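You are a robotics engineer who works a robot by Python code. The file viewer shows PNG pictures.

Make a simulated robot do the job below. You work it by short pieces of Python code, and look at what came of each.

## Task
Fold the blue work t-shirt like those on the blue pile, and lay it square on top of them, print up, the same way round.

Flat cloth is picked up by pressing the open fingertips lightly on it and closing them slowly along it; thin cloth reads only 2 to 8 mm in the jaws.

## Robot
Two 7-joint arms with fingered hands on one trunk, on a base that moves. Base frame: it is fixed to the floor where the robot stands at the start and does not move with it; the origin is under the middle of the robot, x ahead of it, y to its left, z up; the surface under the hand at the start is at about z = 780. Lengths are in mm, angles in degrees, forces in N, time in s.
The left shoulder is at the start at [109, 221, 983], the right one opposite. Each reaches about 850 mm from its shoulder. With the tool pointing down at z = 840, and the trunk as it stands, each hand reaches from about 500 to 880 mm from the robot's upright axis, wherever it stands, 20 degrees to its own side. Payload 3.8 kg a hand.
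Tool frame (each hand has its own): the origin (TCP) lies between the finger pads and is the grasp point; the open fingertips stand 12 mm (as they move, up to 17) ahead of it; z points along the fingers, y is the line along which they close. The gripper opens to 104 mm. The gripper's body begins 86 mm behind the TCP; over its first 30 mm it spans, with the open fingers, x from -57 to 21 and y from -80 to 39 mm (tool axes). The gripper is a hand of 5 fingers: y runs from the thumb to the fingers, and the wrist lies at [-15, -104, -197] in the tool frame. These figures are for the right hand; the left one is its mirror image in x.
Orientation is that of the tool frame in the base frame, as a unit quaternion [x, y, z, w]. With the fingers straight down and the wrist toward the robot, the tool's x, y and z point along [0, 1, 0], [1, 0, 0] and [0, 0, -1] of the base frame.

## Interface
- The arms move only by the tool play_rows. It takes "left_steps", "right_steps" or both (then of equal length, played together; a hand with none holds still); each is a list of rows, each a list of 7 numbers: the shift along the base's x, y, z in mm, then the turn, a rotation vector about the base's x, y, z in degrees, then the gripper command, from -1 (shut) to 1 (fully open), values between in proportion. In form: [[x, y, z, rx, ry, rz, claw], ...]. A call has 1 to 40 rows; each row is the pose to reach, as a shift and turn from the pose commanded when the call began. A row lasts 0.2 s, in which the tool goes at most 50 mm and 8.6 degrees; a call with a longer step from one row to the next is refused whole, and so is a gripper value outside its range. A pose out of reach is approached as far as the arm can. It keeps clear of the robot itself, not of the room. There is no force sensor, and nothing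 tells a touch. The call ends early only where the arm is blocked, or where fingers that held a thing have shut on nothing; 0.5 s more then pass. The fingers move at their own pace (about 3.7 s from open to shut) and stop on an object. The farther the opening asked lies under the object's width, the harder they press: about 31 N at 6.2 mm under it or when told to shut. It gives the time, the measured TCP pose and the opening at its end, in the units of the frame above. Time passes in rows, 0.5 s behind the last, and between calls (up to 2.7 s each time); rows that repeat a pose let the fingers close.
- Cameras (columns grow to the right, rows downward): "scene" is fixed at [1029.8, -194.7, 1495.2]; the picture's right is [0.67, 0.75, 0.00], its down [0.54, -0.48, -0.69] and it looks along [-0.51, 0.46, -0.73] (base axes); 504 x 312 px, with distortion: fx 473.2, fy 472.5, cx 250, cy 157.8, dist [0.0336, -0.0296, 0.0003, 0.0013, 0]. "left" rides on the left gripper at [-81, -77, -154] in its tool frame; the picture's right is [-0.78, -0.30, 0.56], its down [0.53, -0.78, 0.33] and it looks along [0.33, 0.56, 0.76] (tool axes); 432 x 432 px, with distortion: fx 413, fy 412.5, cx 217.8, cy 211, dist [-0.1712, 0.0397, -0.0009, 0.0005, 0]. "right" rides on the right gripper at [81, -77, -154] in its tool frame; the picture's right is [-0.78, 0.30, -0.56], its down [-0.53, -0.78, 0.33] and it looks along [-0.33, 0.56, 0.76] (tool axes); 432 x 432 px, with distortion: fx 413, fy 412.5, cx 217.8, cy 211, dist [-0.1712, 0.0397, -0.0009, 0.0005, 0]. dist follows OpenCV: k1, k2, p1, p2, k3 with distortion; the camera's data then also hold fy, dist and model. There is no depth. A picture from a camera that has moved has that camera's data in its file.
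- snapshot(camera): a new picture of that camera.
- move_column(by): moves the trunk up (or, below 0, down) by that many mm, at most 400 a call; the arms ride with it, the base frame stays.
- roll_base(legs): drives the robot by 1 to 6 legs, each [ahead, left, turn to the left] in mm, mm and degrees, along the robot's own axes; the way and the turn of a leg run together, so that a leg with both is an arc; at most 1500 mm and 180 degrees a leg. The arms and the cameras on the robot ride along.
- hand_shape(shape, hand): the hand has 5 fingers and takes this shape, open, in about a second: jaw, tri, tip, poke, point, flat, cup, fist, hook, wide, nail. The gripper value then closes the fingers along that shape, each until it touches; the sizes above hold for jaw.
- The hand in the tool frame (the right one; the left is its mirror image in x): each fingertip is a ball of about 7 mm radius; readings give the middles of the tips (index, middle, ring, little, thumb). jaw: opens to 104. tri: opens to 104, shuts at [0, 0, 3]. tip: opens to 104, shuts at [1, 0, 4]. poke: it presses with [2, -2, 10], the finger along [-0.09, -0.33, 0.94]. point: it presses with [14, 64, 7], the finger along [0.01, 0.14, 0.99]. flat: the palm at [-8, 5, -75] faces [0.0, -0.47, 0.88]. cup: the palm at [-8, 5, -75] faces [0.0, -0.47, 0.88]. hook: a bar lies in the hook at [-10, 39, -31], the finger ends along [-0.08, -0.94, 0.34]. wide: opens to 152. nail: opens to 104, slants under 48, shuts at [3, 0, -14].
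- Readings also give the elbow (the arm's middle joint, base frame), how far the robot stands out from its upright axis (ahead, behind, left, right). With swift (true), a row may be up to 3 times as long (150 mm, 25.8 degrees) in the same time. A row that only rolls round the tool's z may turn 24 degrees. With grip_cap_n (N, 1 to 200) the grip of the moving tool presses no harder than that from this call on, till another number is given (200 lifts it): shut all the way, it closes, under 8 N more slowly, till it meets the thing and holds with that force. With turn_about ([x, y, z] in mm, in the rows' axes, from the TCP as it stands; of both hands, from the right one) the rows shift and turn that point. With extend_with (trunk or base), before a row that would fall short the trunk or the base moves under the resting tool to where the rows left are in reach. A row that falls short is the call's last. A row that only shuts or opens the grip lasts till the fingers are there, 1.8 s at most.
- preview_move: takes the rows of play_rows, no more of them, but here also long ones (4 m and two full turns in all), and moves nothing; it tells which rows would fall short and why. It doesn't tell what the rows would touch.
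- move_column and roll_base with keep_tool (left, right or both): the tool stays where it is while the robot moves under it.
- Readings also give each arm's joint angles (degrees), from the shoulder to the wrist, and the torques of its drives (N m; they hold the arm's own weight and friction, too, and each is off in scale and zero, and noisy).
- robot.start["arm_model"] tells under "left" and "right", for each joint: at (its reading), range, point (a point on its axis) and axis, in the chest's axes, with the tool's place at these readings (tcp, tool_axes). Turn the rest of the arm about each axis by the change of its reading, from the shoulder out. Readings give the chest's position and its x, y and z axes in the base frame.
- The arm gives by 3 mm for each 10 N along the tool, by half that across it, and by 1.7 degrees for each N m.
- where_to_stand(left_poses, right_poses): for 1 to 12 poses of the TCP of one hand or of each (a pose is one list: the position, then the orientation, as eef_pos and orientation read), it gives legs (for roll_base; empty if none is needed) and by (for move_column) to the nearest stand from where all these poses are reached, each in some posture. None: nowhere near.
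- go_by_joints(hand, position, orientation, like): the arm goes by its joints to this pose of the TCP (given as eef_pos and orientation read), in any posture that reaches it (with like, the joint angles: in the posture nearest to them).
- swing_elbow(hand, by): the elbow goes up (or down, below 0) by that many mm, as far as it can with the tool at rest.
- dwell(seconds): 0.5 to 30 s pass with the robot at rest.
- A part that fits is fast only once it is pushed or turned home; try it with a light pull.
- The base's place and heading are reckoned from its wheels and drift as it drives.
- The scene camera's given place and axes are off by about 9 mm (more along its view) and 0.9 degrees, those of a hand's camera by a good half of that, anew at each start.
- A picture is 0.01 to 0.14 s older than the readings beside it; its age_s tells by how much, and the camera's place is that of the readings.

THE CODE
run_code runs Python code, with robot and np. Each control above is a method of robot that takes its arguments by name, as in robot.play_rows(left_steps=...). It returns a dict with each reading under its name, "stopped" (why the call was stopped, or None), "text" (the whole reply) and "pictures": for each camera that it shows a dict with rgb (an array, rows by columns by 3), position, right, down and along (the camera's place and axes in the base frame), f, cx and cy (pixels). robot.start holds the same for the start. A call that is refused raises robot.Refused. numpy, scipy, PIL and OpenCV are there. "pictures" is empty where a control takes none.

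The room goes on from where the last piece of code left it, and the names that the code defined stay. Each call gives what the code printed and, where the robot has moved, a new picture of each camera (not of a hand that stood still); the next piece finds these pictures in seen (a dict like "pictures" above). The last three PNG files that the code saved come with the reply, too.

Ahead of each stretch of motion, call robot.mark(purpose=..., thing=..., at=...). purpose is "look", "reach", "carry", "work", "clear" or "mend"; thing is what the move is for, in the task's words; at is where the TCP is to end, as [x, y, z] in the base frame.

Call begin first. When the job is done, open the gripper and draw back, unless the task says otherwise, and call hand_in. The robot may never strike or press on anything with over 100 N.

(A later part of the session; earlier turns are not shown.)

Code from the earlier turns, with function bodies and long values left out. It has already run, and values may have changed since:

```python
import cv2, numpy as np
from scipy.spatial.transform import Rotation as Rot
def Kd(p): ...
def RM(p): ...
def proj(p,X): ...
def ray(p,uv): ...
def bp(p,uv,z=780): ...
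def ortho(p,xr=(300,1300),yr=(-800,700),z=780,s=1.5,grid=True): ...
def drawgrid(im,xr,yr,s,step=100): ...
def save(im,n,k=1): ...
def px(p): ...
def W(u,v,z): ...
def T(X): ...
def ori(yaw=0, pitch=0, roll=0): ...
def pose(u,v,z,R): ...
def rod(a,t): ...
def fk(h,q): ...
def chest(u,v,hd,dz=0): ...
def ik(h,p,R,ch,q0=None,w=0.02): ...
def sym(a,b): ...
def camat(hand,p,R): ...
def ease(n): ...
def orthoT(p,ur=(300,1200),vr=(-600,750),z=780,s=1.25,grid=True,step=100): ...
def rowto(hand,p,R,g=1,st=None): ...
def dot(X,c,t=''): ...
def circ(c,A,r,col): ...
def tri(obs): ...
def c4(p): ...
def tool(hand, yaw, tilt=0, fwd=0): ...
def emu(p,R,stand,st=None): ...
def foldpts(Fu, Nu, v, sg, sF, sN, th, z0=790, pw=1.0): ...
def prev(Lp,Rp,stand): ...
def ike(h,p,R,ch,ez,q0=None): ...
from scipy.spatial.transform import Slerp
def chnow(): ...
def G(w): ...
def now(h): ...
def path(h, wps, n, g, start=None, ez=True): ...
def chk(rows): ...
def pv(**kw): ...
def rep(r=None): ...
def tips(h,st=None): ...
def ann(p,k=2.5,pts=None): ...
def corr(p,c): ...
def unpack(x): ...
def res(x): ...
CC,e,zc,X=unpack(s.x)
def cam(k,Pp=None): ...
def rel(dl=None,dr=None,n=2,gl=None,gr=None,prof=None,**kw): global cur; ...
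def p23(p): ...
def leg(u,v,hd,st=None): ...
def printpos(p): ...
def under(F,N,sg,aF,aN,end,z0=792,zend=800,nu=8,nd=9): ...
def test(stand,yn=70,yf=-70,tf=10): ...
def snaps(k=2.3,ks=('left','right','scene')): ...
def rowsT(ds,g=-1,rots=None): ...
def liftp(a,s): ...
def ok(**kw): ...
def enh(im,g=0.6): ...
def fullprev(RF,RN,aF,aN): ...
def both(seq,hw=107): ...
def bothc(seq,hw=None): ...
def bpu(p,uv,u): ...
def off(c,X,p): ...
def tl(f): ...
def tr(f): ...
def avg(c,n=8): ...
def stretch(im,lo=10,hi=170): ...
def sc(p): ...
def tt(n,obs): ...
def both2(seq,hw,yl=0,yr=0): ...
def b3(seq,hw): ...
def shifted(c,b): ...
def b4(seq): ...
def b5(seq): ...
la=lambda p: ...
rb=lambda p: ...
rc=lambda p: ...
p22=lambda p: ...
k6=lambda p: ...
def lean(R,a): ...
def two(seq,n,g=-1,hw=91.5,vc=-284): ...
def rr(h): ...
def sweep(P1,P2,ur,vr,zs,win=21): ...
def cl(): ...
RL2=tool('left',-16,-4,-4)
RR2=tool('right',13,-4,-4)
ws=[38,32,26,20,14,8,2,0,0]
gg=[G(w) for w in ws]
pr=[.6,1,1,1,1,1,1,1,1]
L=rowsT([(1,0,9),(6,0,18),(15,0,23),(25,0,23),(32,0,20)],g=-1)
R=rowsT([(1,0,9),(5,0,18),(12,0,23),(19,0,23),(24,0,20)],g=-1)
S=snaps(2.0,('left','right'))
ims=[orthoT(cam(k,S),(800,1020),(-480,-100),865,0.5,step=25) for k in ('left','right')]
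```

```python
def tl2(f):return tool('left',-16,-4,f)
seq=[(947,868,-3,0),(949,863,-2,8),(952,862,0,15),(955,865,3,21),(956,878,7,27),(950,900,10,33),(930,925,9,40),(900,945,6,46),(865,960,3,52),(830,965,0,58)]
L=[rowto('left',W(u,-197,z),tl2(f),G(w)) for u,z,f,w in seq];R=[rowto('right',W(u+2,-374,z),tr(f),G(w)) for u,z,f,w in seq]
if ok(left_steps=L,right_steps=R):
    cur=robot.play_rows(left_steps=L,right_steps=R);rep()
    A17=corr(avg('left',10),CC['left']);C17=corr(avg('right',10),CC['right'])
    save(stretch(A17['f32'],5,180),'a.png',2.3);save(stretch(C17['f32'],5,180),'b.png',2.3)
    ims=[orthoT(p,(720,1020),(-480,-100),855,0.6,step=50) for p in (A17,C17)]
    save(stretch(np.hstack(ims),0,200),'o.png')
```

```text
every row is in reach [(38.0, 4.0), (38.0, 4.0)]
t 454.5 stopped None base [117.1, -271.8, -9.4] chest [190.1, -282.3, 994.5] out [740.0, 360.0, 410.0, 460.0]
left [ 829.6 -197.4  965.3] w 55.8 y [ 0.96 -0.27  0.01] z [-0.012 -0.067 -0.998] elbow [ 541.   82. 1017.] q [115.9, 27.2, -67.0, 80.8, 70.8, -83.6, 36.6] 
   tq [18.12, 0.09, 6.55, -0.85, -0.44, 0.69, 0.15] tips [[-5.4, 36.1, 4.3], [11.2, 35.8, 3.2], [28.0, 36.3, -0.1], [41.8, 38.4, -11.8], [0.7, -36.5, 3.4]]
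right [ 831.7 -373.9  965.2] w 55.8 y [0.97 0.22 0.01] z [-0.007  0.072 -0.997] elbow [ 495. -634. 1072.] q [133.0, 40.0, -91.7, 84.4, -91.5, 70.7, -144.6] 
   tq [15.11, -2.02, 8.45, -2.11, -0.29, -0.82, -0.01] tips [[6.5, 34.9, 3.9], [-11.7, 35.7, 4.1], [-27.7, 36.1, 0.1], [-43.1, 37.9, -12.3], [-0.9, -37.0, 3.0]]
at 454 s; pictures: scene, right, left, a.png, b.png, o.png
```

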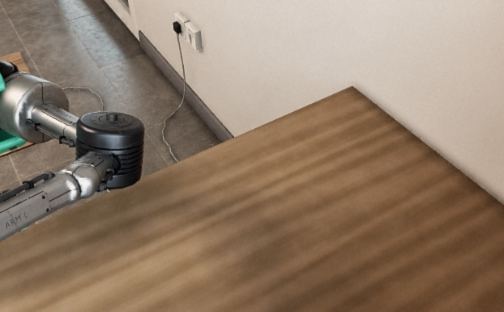

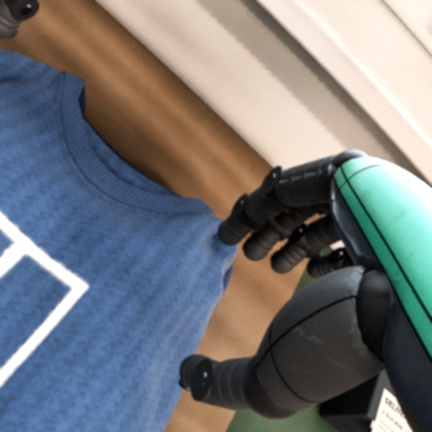

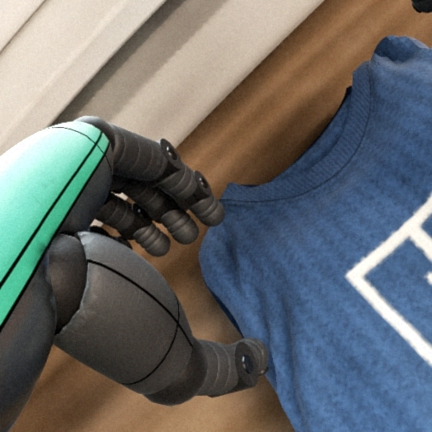

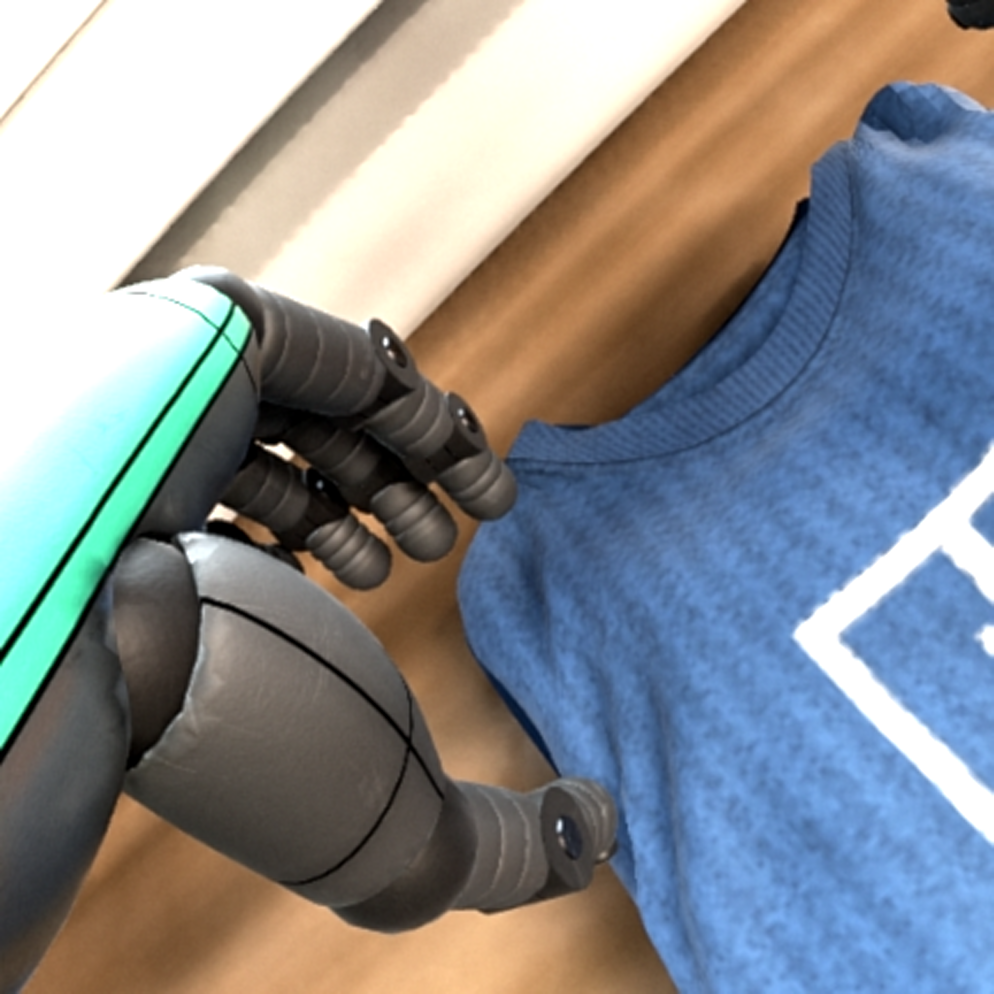

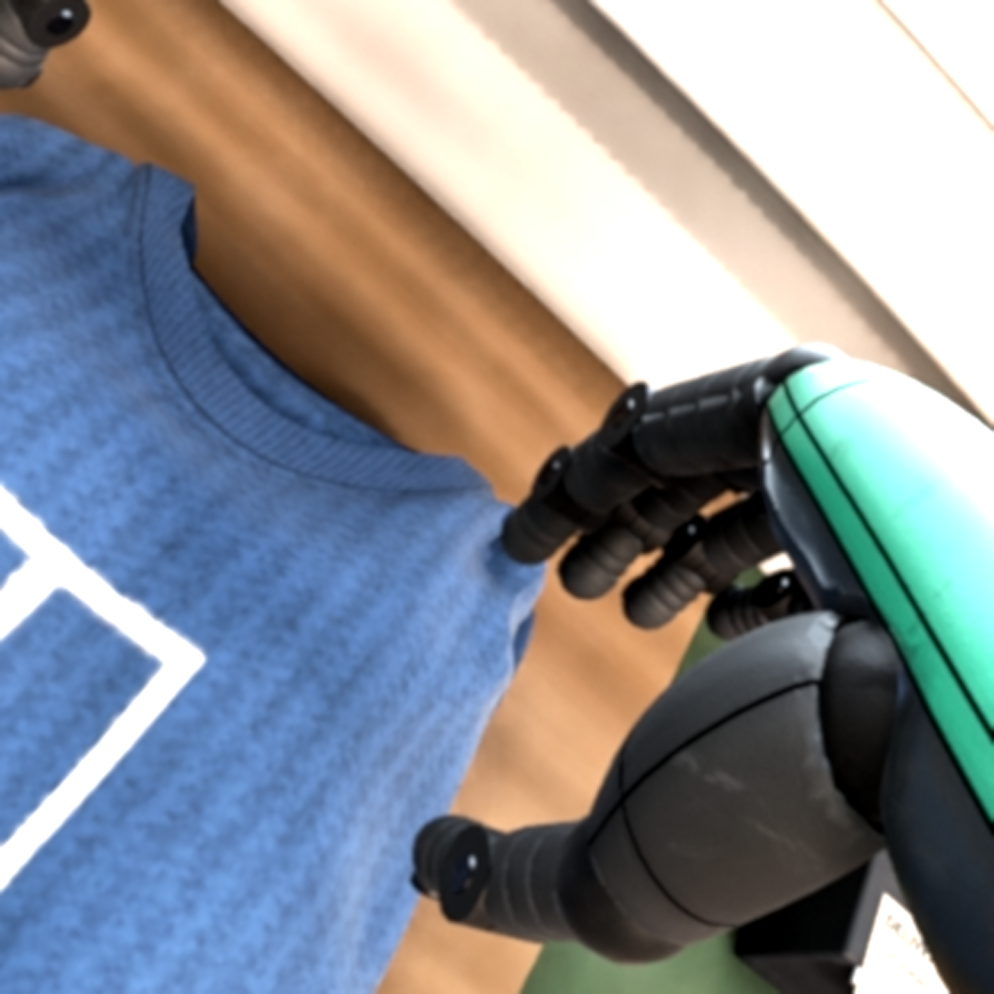

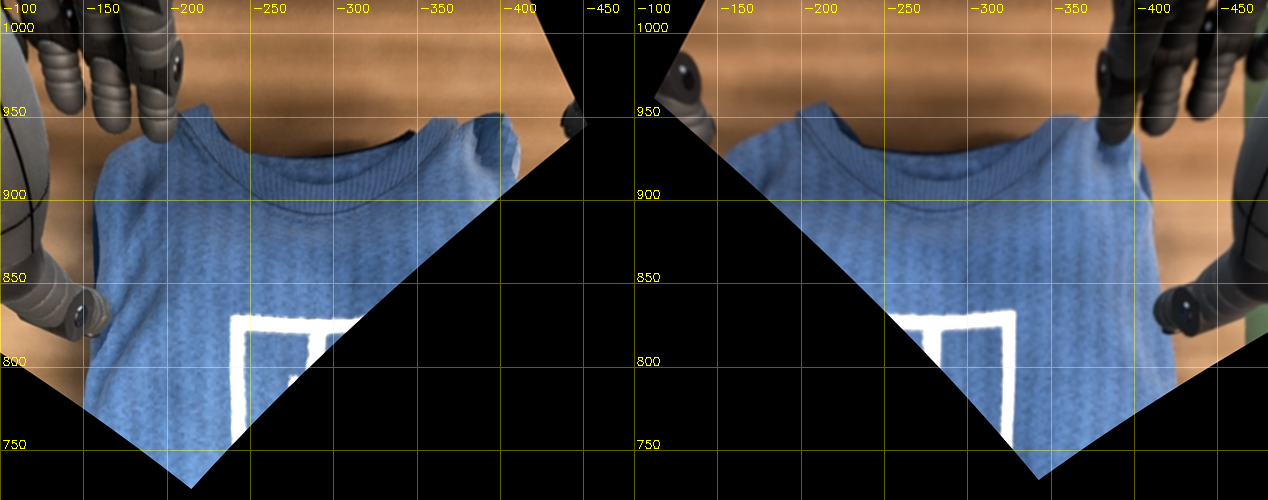

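```python
robot.mark(purpose="work",thing="folded blue work t-shirt (square its sides with the pile)",at=list(map(float,W(700,-150,853))))
RL3=tool('left',-4,0,0);RR3=tool('right',4,0,0)
print(prev([(W(695,-105,853),RL3),(W(695,-155,853),RL3)],[(W(700,-475,853),RR3),(W(700,-420,853),RR3)],(164,-249,0)))
gs=np.linspace(G(60),1,8)
L=path('left',[(W(690,-118,965),RL3)],8,gs);R=path('right',[(W(692,-460,965),RR3)],8,gs)
if ok(left_steps=L,right_steps=R):
    cur=robot.play_rows(left_steps=L,right_steps=R);rep()
    A18=corr(avg('left',10),CC['left']);C18=corr(avg('right',10),CC['right'])
    save(stretch(A18['f32'],5,200),'a.png',2.3);save(stretch(C18['f32'],5,200),'b.png',2.3)
    ims=[orthoT(p,(560,1020),(-480,-100),855,0.6,step=50) for p in (A18,C18)]
    save(stretch(np.hstack(ims),0,220),'o.png')
```

```text
every row is in reach
every row is in reach [(25.0, 1.9), (25.0, 1.5)]
t 456.6 stopped None base [117.1, -271.9, -9.4] chest [190.8, -282.4, 993.6] out [610.0, 360.0, 500.0, 540.0]
left [ 690.2 -117.7  964.6] w 98.3 y [ 1.   -0.07 -0.01] z [-0.006 -0.    -1.   ] elbow [ 480.  178. 1013.] q [116.2, 49.3, -62.9, 117.9, 74.5, -99.1, 59.4] 
   tq [12.95, -0.51, 5.93, -2.74, -0.72, 0.44, 0.17] tips [[-6.1, 59.0, 3.3], [11.5, 59.3, 4.2], [27.9, 60.4, 1.1], [41.8, 56.0, -18.7], [-0.6, -58.6, 2.3]]
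right [ 692.7 -459.6  965.3] w 96.5 y [ 1.    0.07 -0.01] z [-0.008  0.003 -1.   ] elbow [ 397. -724. 1051.] q [139.9, 66.2, -89.2, 118.5, -93.8, 84.1, -130.8] 
   tq [10.4, -3.96, 7.27, -3.15, -0.56, -0.6, 0.0] tips [[6.3, 57.7, 3.0], [-11.4, 59.4, 3.8], [-28.1, 60.1, 0.1], [-43.1, 57.1, -18.7], [-0.4, -58.2, 1.7]]
at 459 s; pictures: scene, right, left, a.png, b.png, o.png
```

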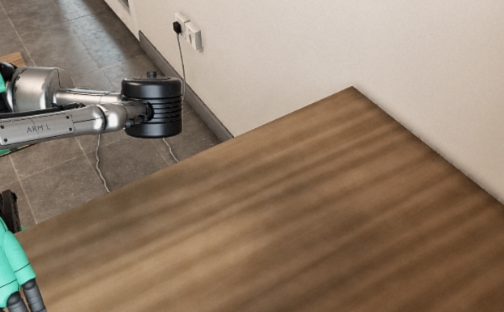

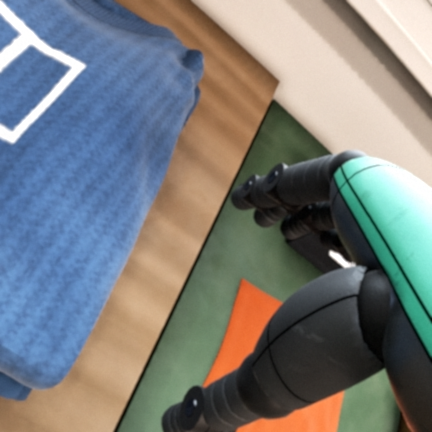

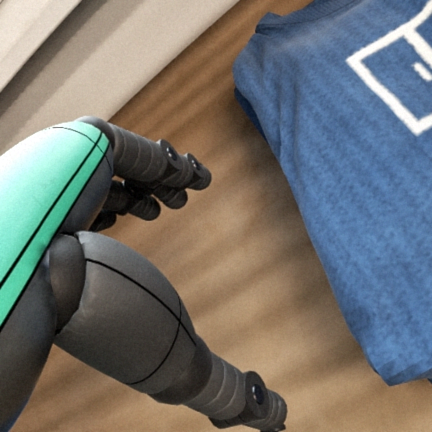

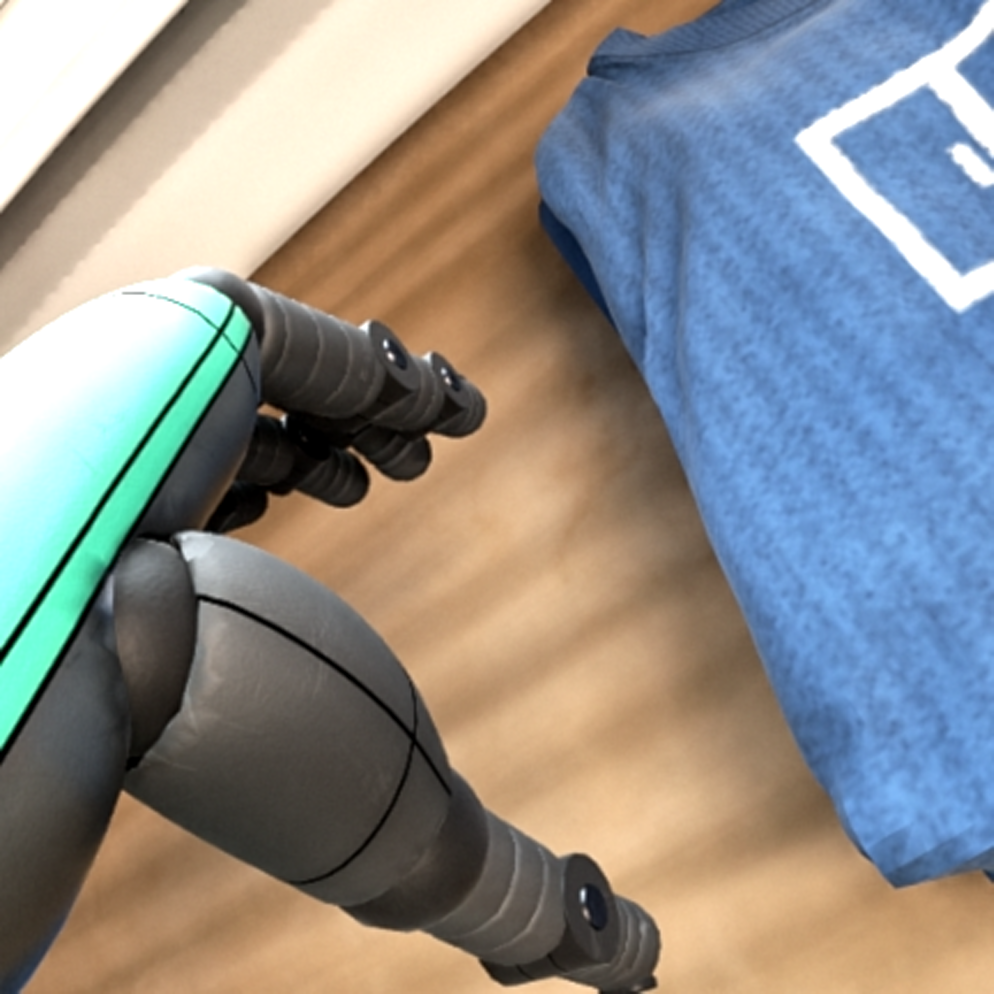

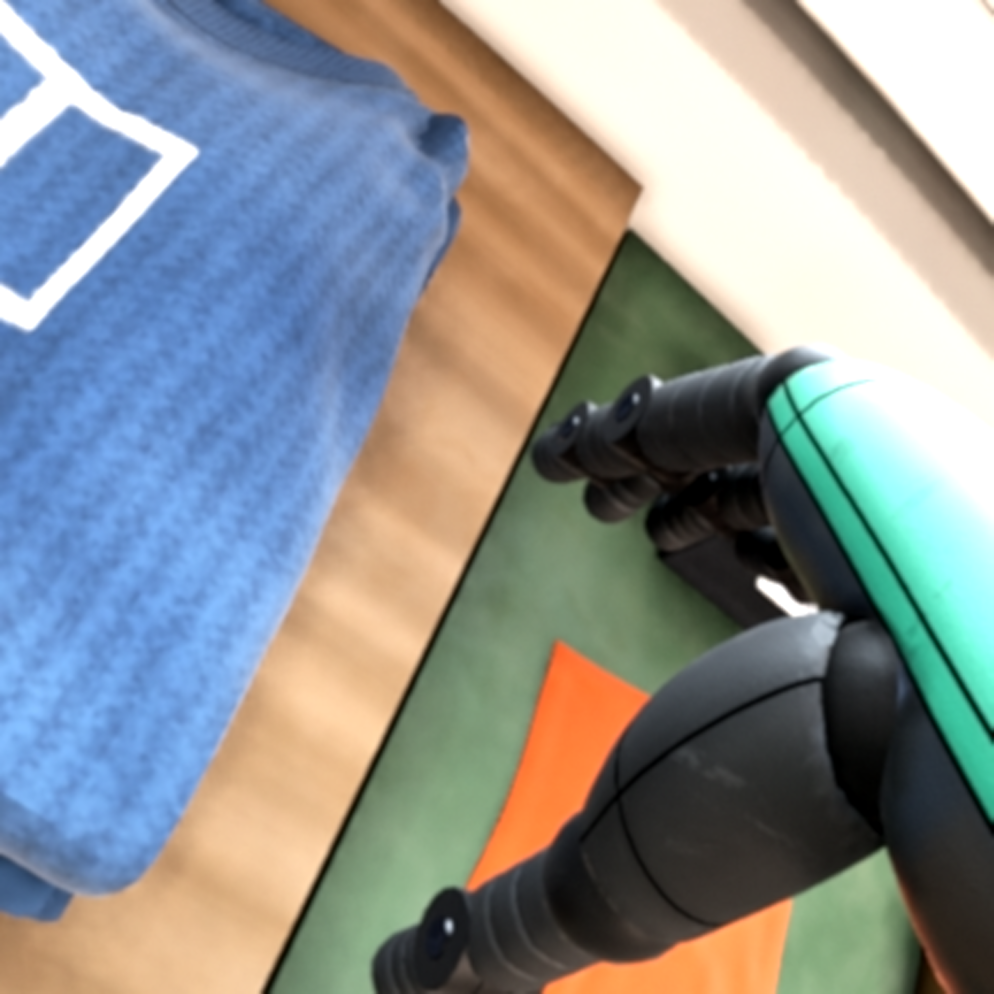

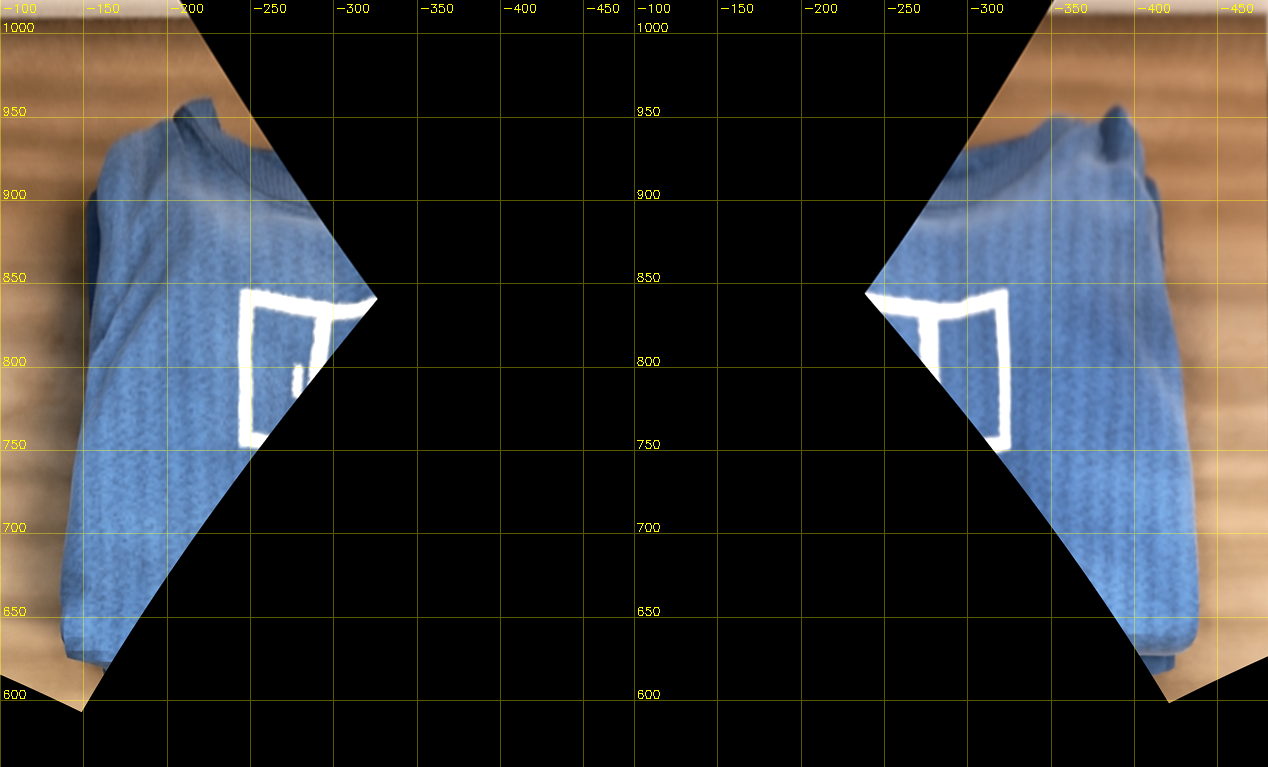

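```python
RL3=tool('left',3,0,0);RR3=tool('right',-3,0,0)
gs=np.linspace(G(96),G(72),6)
L=path('left',[(W(692,-112,900),RL3),(W(692,-116,855),RL3)],6,gs);R=path('right',[(W(696,-464,900),RR3),(W(696,-459,855),RR3)],6,gs)
for s in (.2,.45,.7,.9,1):
    L.append(rowto('left',W(692,-116-34*s,854),RL3,G(72)));R.append(rowto('right',W(696,-459+25*s,854),RR3,G(72)))
if ok(left_steps=L,right_steps=R):
    cur=robot.play_rows(left_steps=L,right_steps=R);rep()
    S=snaps(2.0,('left','right'))
    print(T(tips('left')).round(1),T(tips('right')).round(1))
```

```text
every row is in reach [(23.0, 2.2), (23.0, 2.3)]
t 464.2 stopped None base [117.1, -271.9, -9.4] chest [190.5, -282.2, 994.2] out [610.0, 360.0, 480.0, 540.0]
left [ 692.1 -149.3  853.9] w 69.8 y [1.   0.05 0.  ] z [ 0.003  0.    -1.   ] elbow [493. 166. 972.] q [106.1, 46.5, -72.4, 124.6, 58.7, -95.5, 75.0] 
   tq [12.93, 0.33, 6.53, -1.16, -0.93, 0.45, 0.26] tips [[-5.9, 42.8, 4.0], [10.6, 42.4, 3.9], [27.2, 43.9, 1.1], [42.5, 41.1, -12.0], [1.0, -42.3, 2.3]]
right [ 695.9 -433.8  854.4] w 72.7 y [ 1.   -0.05  0.  ] z [ 0.002 -0.004 -1.   ] elbow [ 415. -719. 1030.] q [131.5, 64.5, -98.8, 127.6, -111.1, 77.9, -111.3] 
   tq [10.12, -2.62, 7.83, -1.71, -0.74, -0.54, 0.02] tips [[5.8, 43.0, 4.0], [-11.0, 43.2, 4.3], [-28.0, 43.6, -0.2], [-41.8, 44.5, -12.1], [0.3, -42.5, 3.0]]
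[[ 735.2 -153.   850. ]
 [ 733.9 -136.5  850.1]
 [ 734.6 -119.9  852.9]
 [ 730.9 -104.7  866. ]
 [ 649.8 -150.5  851.5]] [[ 739.1 -430.4  850.5]
 [ 738.4 -447.1  850.2]
 [ 737.9 -464.1  854.8]
 [ 738.1 -477.9  866.8]
 [ 653.4 -431.3  851.3]]
at 464 s; pictures: scene, right, left, left.png, right.png
```

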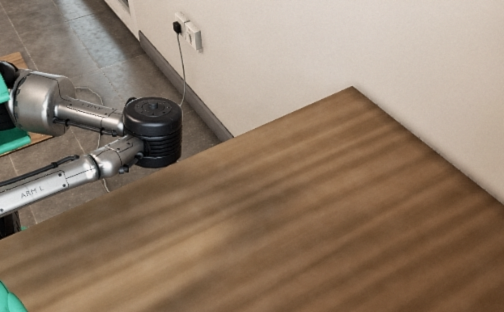

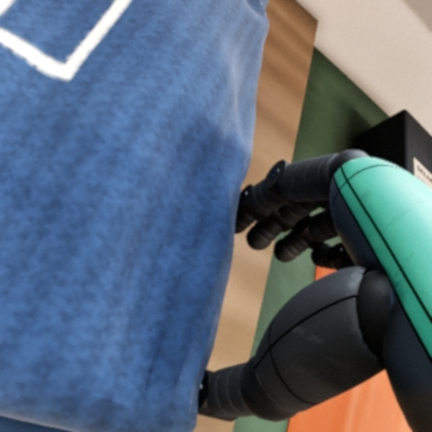

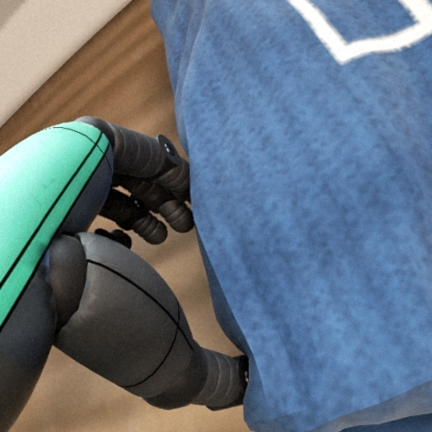

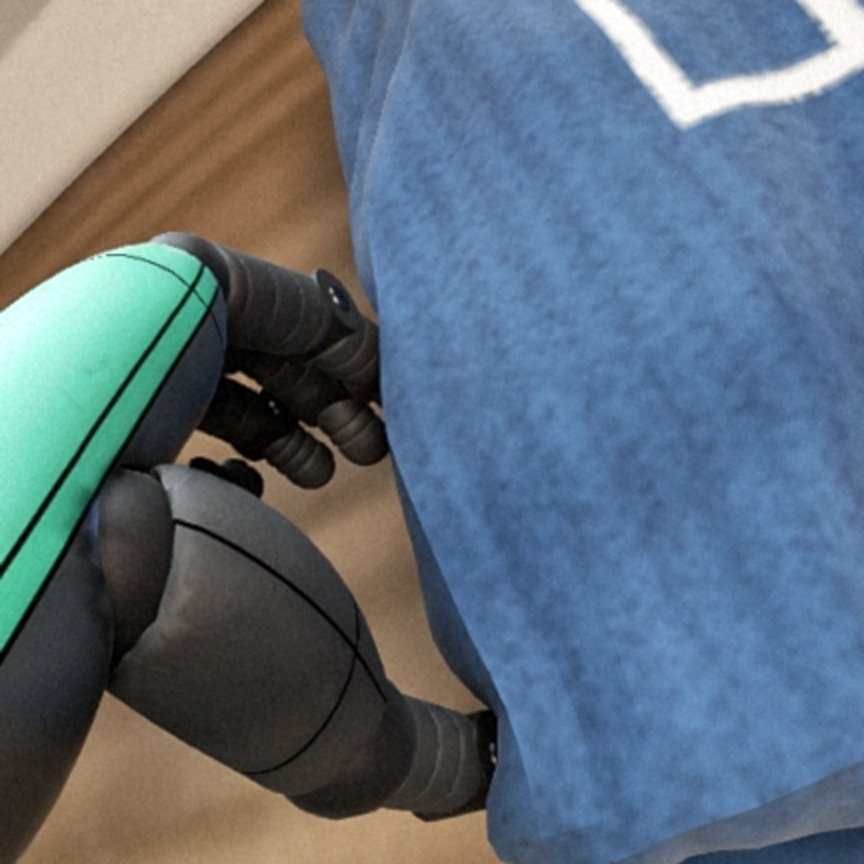

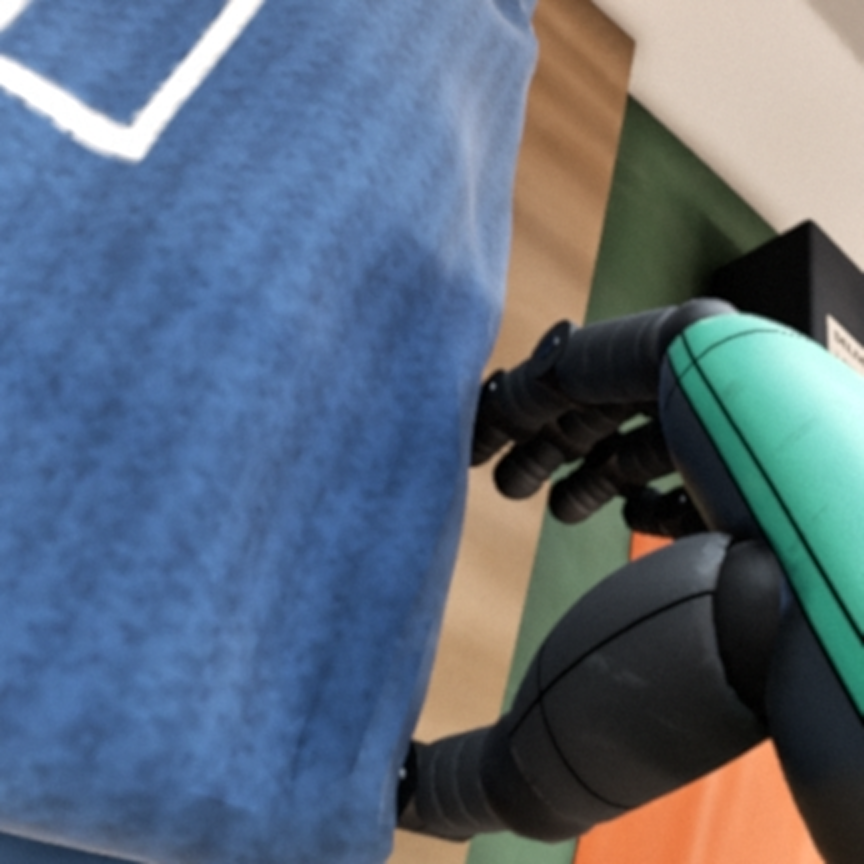

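```python
L=[rowto('left',W(692,v,854.5),RL3,G(72)) for v in (-155,-158,-158)]
R=[rowto('right',W(696,v,855),RR3,G(72)) for v in (-429,-426,-426)]
cur=robot.play_rows(left_steps=L,right_steps=R)
robot.mark(purpose="clear",thing="folded blue work t-shirt",at=list(map(float,W(650,-150,1060))))
L=[rowto('left',W(692,v,z),RL3,G(72)) for v,z in ((-152,855),(-142,855),(-128,857),(-114,866))]
R=[rowto('right',W(696,v,z),RR3,G(72)) for v,z in ((-431,855),(-440,855),(-452,857),(-464,866))]
for s in ease(7):
    Rl=Slerp([0,1],Rot.concatenate([RL3,tl(0)]))(min(s,1));Rr=Slerp([0,1],Rot.concatenate([RR3,tr(0)]))(min(s,1))
    L.append(rowto('left',W(692-32*s*s,-112-45*s**3,866+194*s),Rl,G(72)));R.append(rowto('right',W(696-36*s*s,-466+43*s**3,866+194*s),Rr,G(72)))
if ok(left_steps=L,right_steps=R):
    cur=robot.play_rows(left_steps=L,right_steps=R);rep()
    A19=corr(avg('left',12),CC['left']);C19=corr(avg('right',12),CC['right'])
    save(stretch(A19['f32'],5,200),'a.png',2.3);save(stretch(C19['f32'],5,200),'b.png',2.3)
    ims=[orthoT(p,(560,1020),(-480,-100),855,0.6,step=50) for p in (A19,C19)]
    save(stretch(np.hstack(ims),0,220),'o.png')
```

```text
every row is in reach [(35.0, 2.9), (36.0, 2.9)]
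t 467.8 stopped None base [117.0, -271.8, -9.4] chest [191.0, -282.4, 992.8] out [570.0, 360.0, 470.0, 530.0]
left [ 659.5 -157.1 1058.9] w 72.7 y [ 0.97 -0.23 -0.  ] z [-0.021 -0.069 -0.997] elbow [ 495.  148. 1057.] q [126.1, 41.4, -57.3, 108.6, 86.4, -102.7, 54.6] 
   tq [13.27, -0.64, 5.72, -3.39, -0.63, 0.69, 0.25] tips [[-5.9, 42.8, 4.0], [10.6, 42.4, 3.9], [27.2, 43.9, 1.1], [42.8, 44.9, -12.5], [0.4, -44.5, 2.6]]
right [ 659.  -422.4 1060. ] w 73.8 y [ 0.97  0.23 -0.  ] z [-0.02   0.071 -0.997] elbow [ 404. -707. 1088.] q [149.4, 60.0, -84.4, 110.4, -78.7, 88.6, -136.9] 
   tq [10.42, -3.55, 6.84, -2.95, -0.48, -0.76, 0.09] tips [[5.8, 43.0, 4.0], [-11.0, 43.2, 4.3], [-28.0, 43.6, -0.2], [-41.8, 44.5, -12.1], [0.5, -44.1, 3.3]]
at 468 s; pictures: scene, right, left, a.png, b.png, o.png
```

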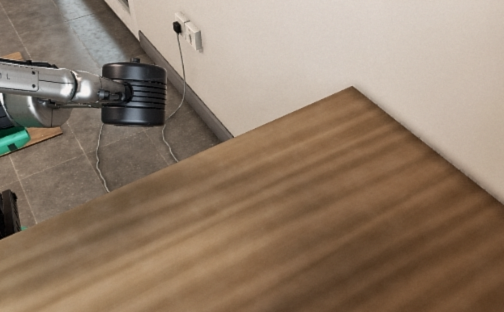

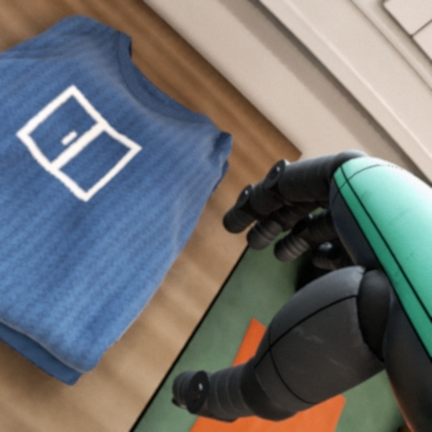

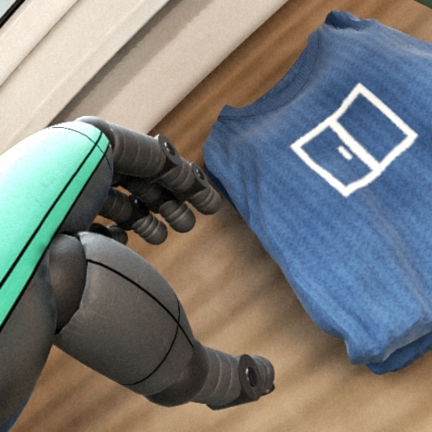

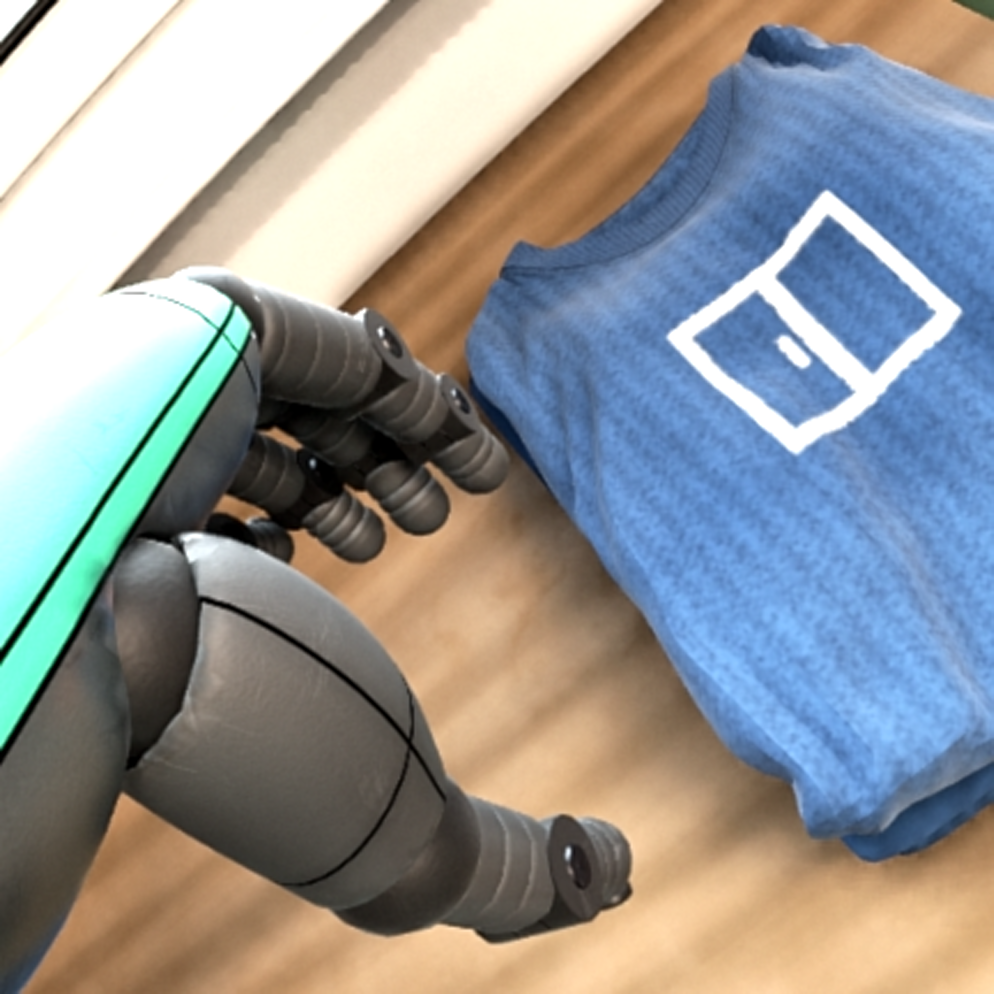

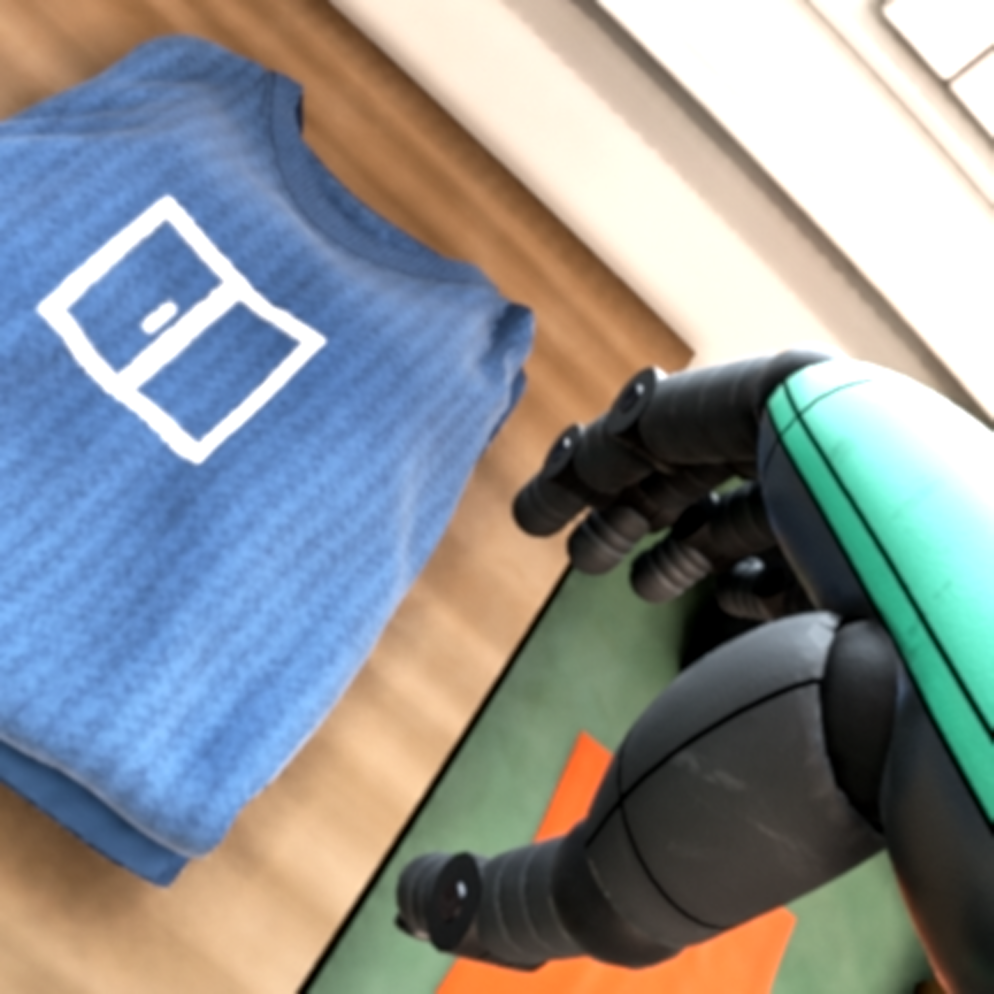

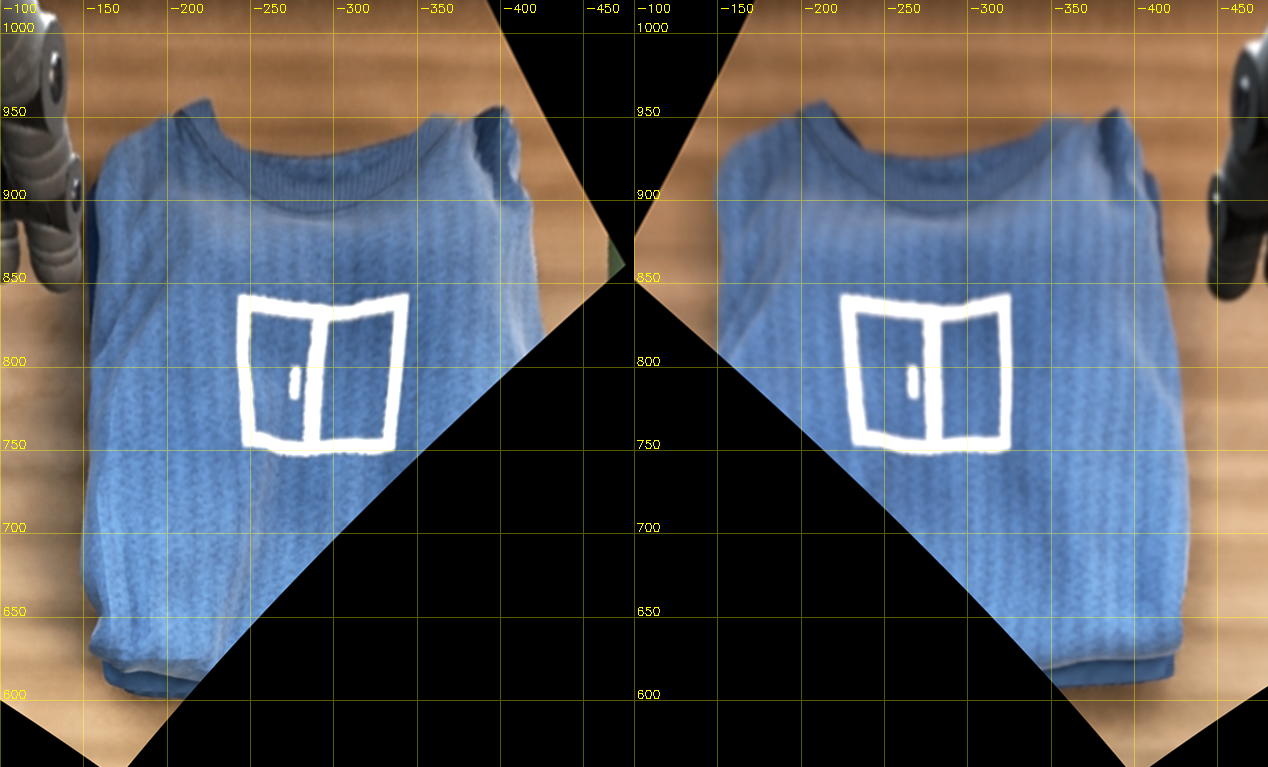

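```python
A20=corr(avg('left',16),CC['left']);C20=corr(avg('right',16),CC['right'])
print('change',np.abs(cv2.GaussianBlur(A20['f32']-A19['f32'],(0,0),2)).max().round(1),np.abs(cv2.GaussianBlur(C20['f32']-C19['f32'],(0,0),2)).max().round(1))
Zm,Sx=sweep(A20,C20,(660,960),(-440,-130),np.arange(840,925,2.),win=41)
print('    ',' '.join('%9d'%v for v in range(-186,-400,-26)))
for u in range(920,679,-20):
    r=int((960-u)/.5)
    print('%4d'%u,' '.join('%4.0f(%.1f)'%(Zm[r,int((-130-v)/.5)]-14,Sx[r,int((-130-v)/.5)]) for v in range(-186,-400,-26)))
save(np.hstack([stretch(A20['f32'],5,210),stretch(C20['f32'],5,210)]),'z.png',1.6)
```

```text
change 5.7 4.5
          -186      -212      -238      -264      -290      -316      -342      -368      -394
 920  860(0.9)  860(0.7)  910(0.7)  910(0.8)  858(0.9)  858(0.9)  862(0.8)  856(0.7)  858(0.6)
 900  862(0.7)  858(0.8)  858(0.8)  858(0.8)  856(0.9)  858(0.9)  862(0.7)  858(0.5)  858(0.6)
 880  864(0.6)  862(0.3)  860(0.7)  858(0.8)  858(0.8)  860(0.5)  850(0.4)  852(0.5)  860(0.5)
 860  864(0.5)  870(0.3)  850(0.5)  848(0.6)  870(0.7)  850(0.4)  876(0.5)  854(0.6)  854(0.7)
 840  866(0.3)  876(0.4)  878(0.8)  874(0.9)  872(0.9)  876(0.8)  880(0.9)  878(0.6)  852(0.6)
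 820  826(0.2)  878(0.7)  878(0.9)  874(0.9)  870(0.9)  878(0.9)  880(0.9)  878(0.7)  854(0.4)
 800  874(0.3)  878(0.8)  876(0.8)  872(0.7)  866(0.8)  876(0.8)  876(0.8)  880(0.7)  856(0.3)
 780  874(0.4)  878(0.7)  874(0.8)  862(0.7)  860(0.8)  870(0.7)  872(0.7)  880(0.6)  826(0.0)
 760  826(0.0)  878(0.4)  872(0.8)  860(0.6)  858(0.9)  866(0.8)  868(0.7)  826(-0.0)  826(0.0)
 740  826(-0.0)  826(-0.0)  872(0.7)  854(0.8)  856(0.8)  864(0.8)  904(0.2)  826(-0.0)  826(0.0)
 720  826(-0.0)  826(-0.0)  826(-0.0)  852(0.5)  854(0.7)  856(0.6)  826(-0.0)  826(-0.0)  826(-0.0)
 700  826(-0.0)  826(0.0)  826(-0.0)  826(-0.0)  900(0.5)  826(0.0)  826(-0.0)  826(-0.0)  826(0.0)
 680  826(0.0)  826(0.0)  826(-0.0)  826(-0.0)  826(0.0)  826(-0.0)  826(-0.0)  826(0.0)  826(0.0)
at 468 s; pictures: z.png
```

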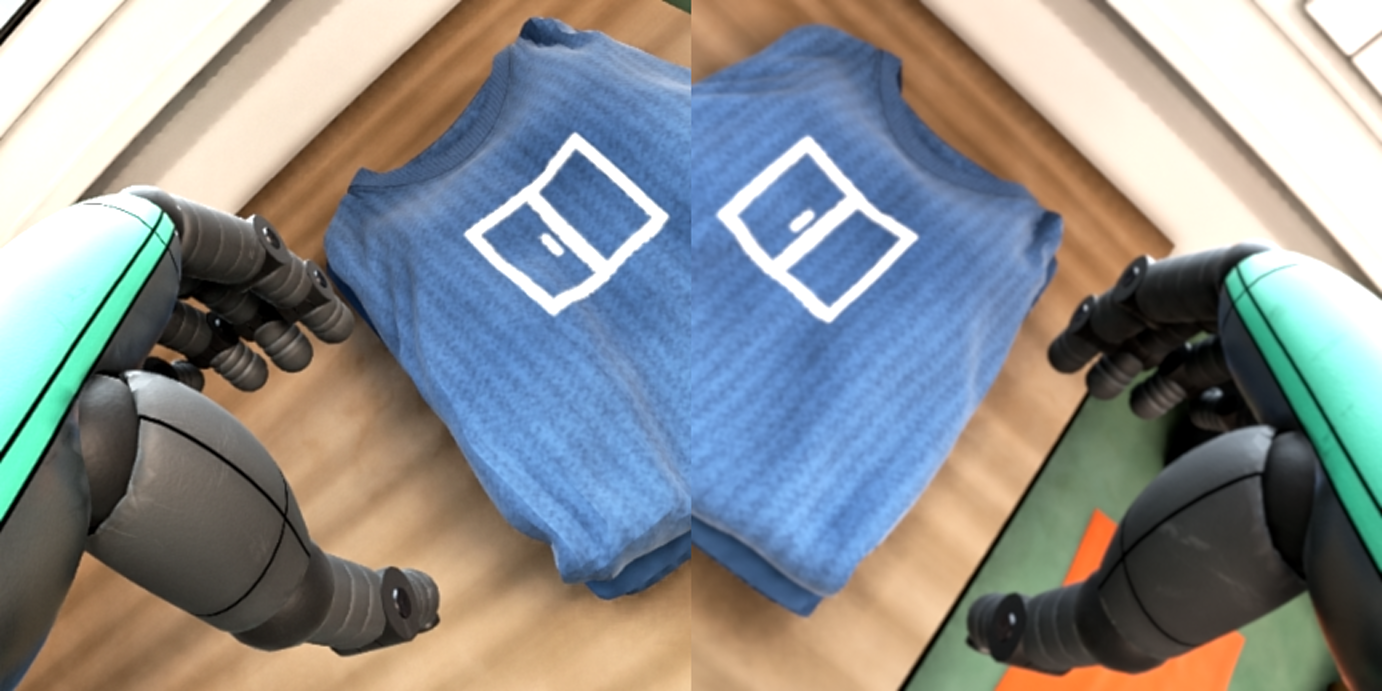

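Request:
hand_in()

```text
Handed in.
```

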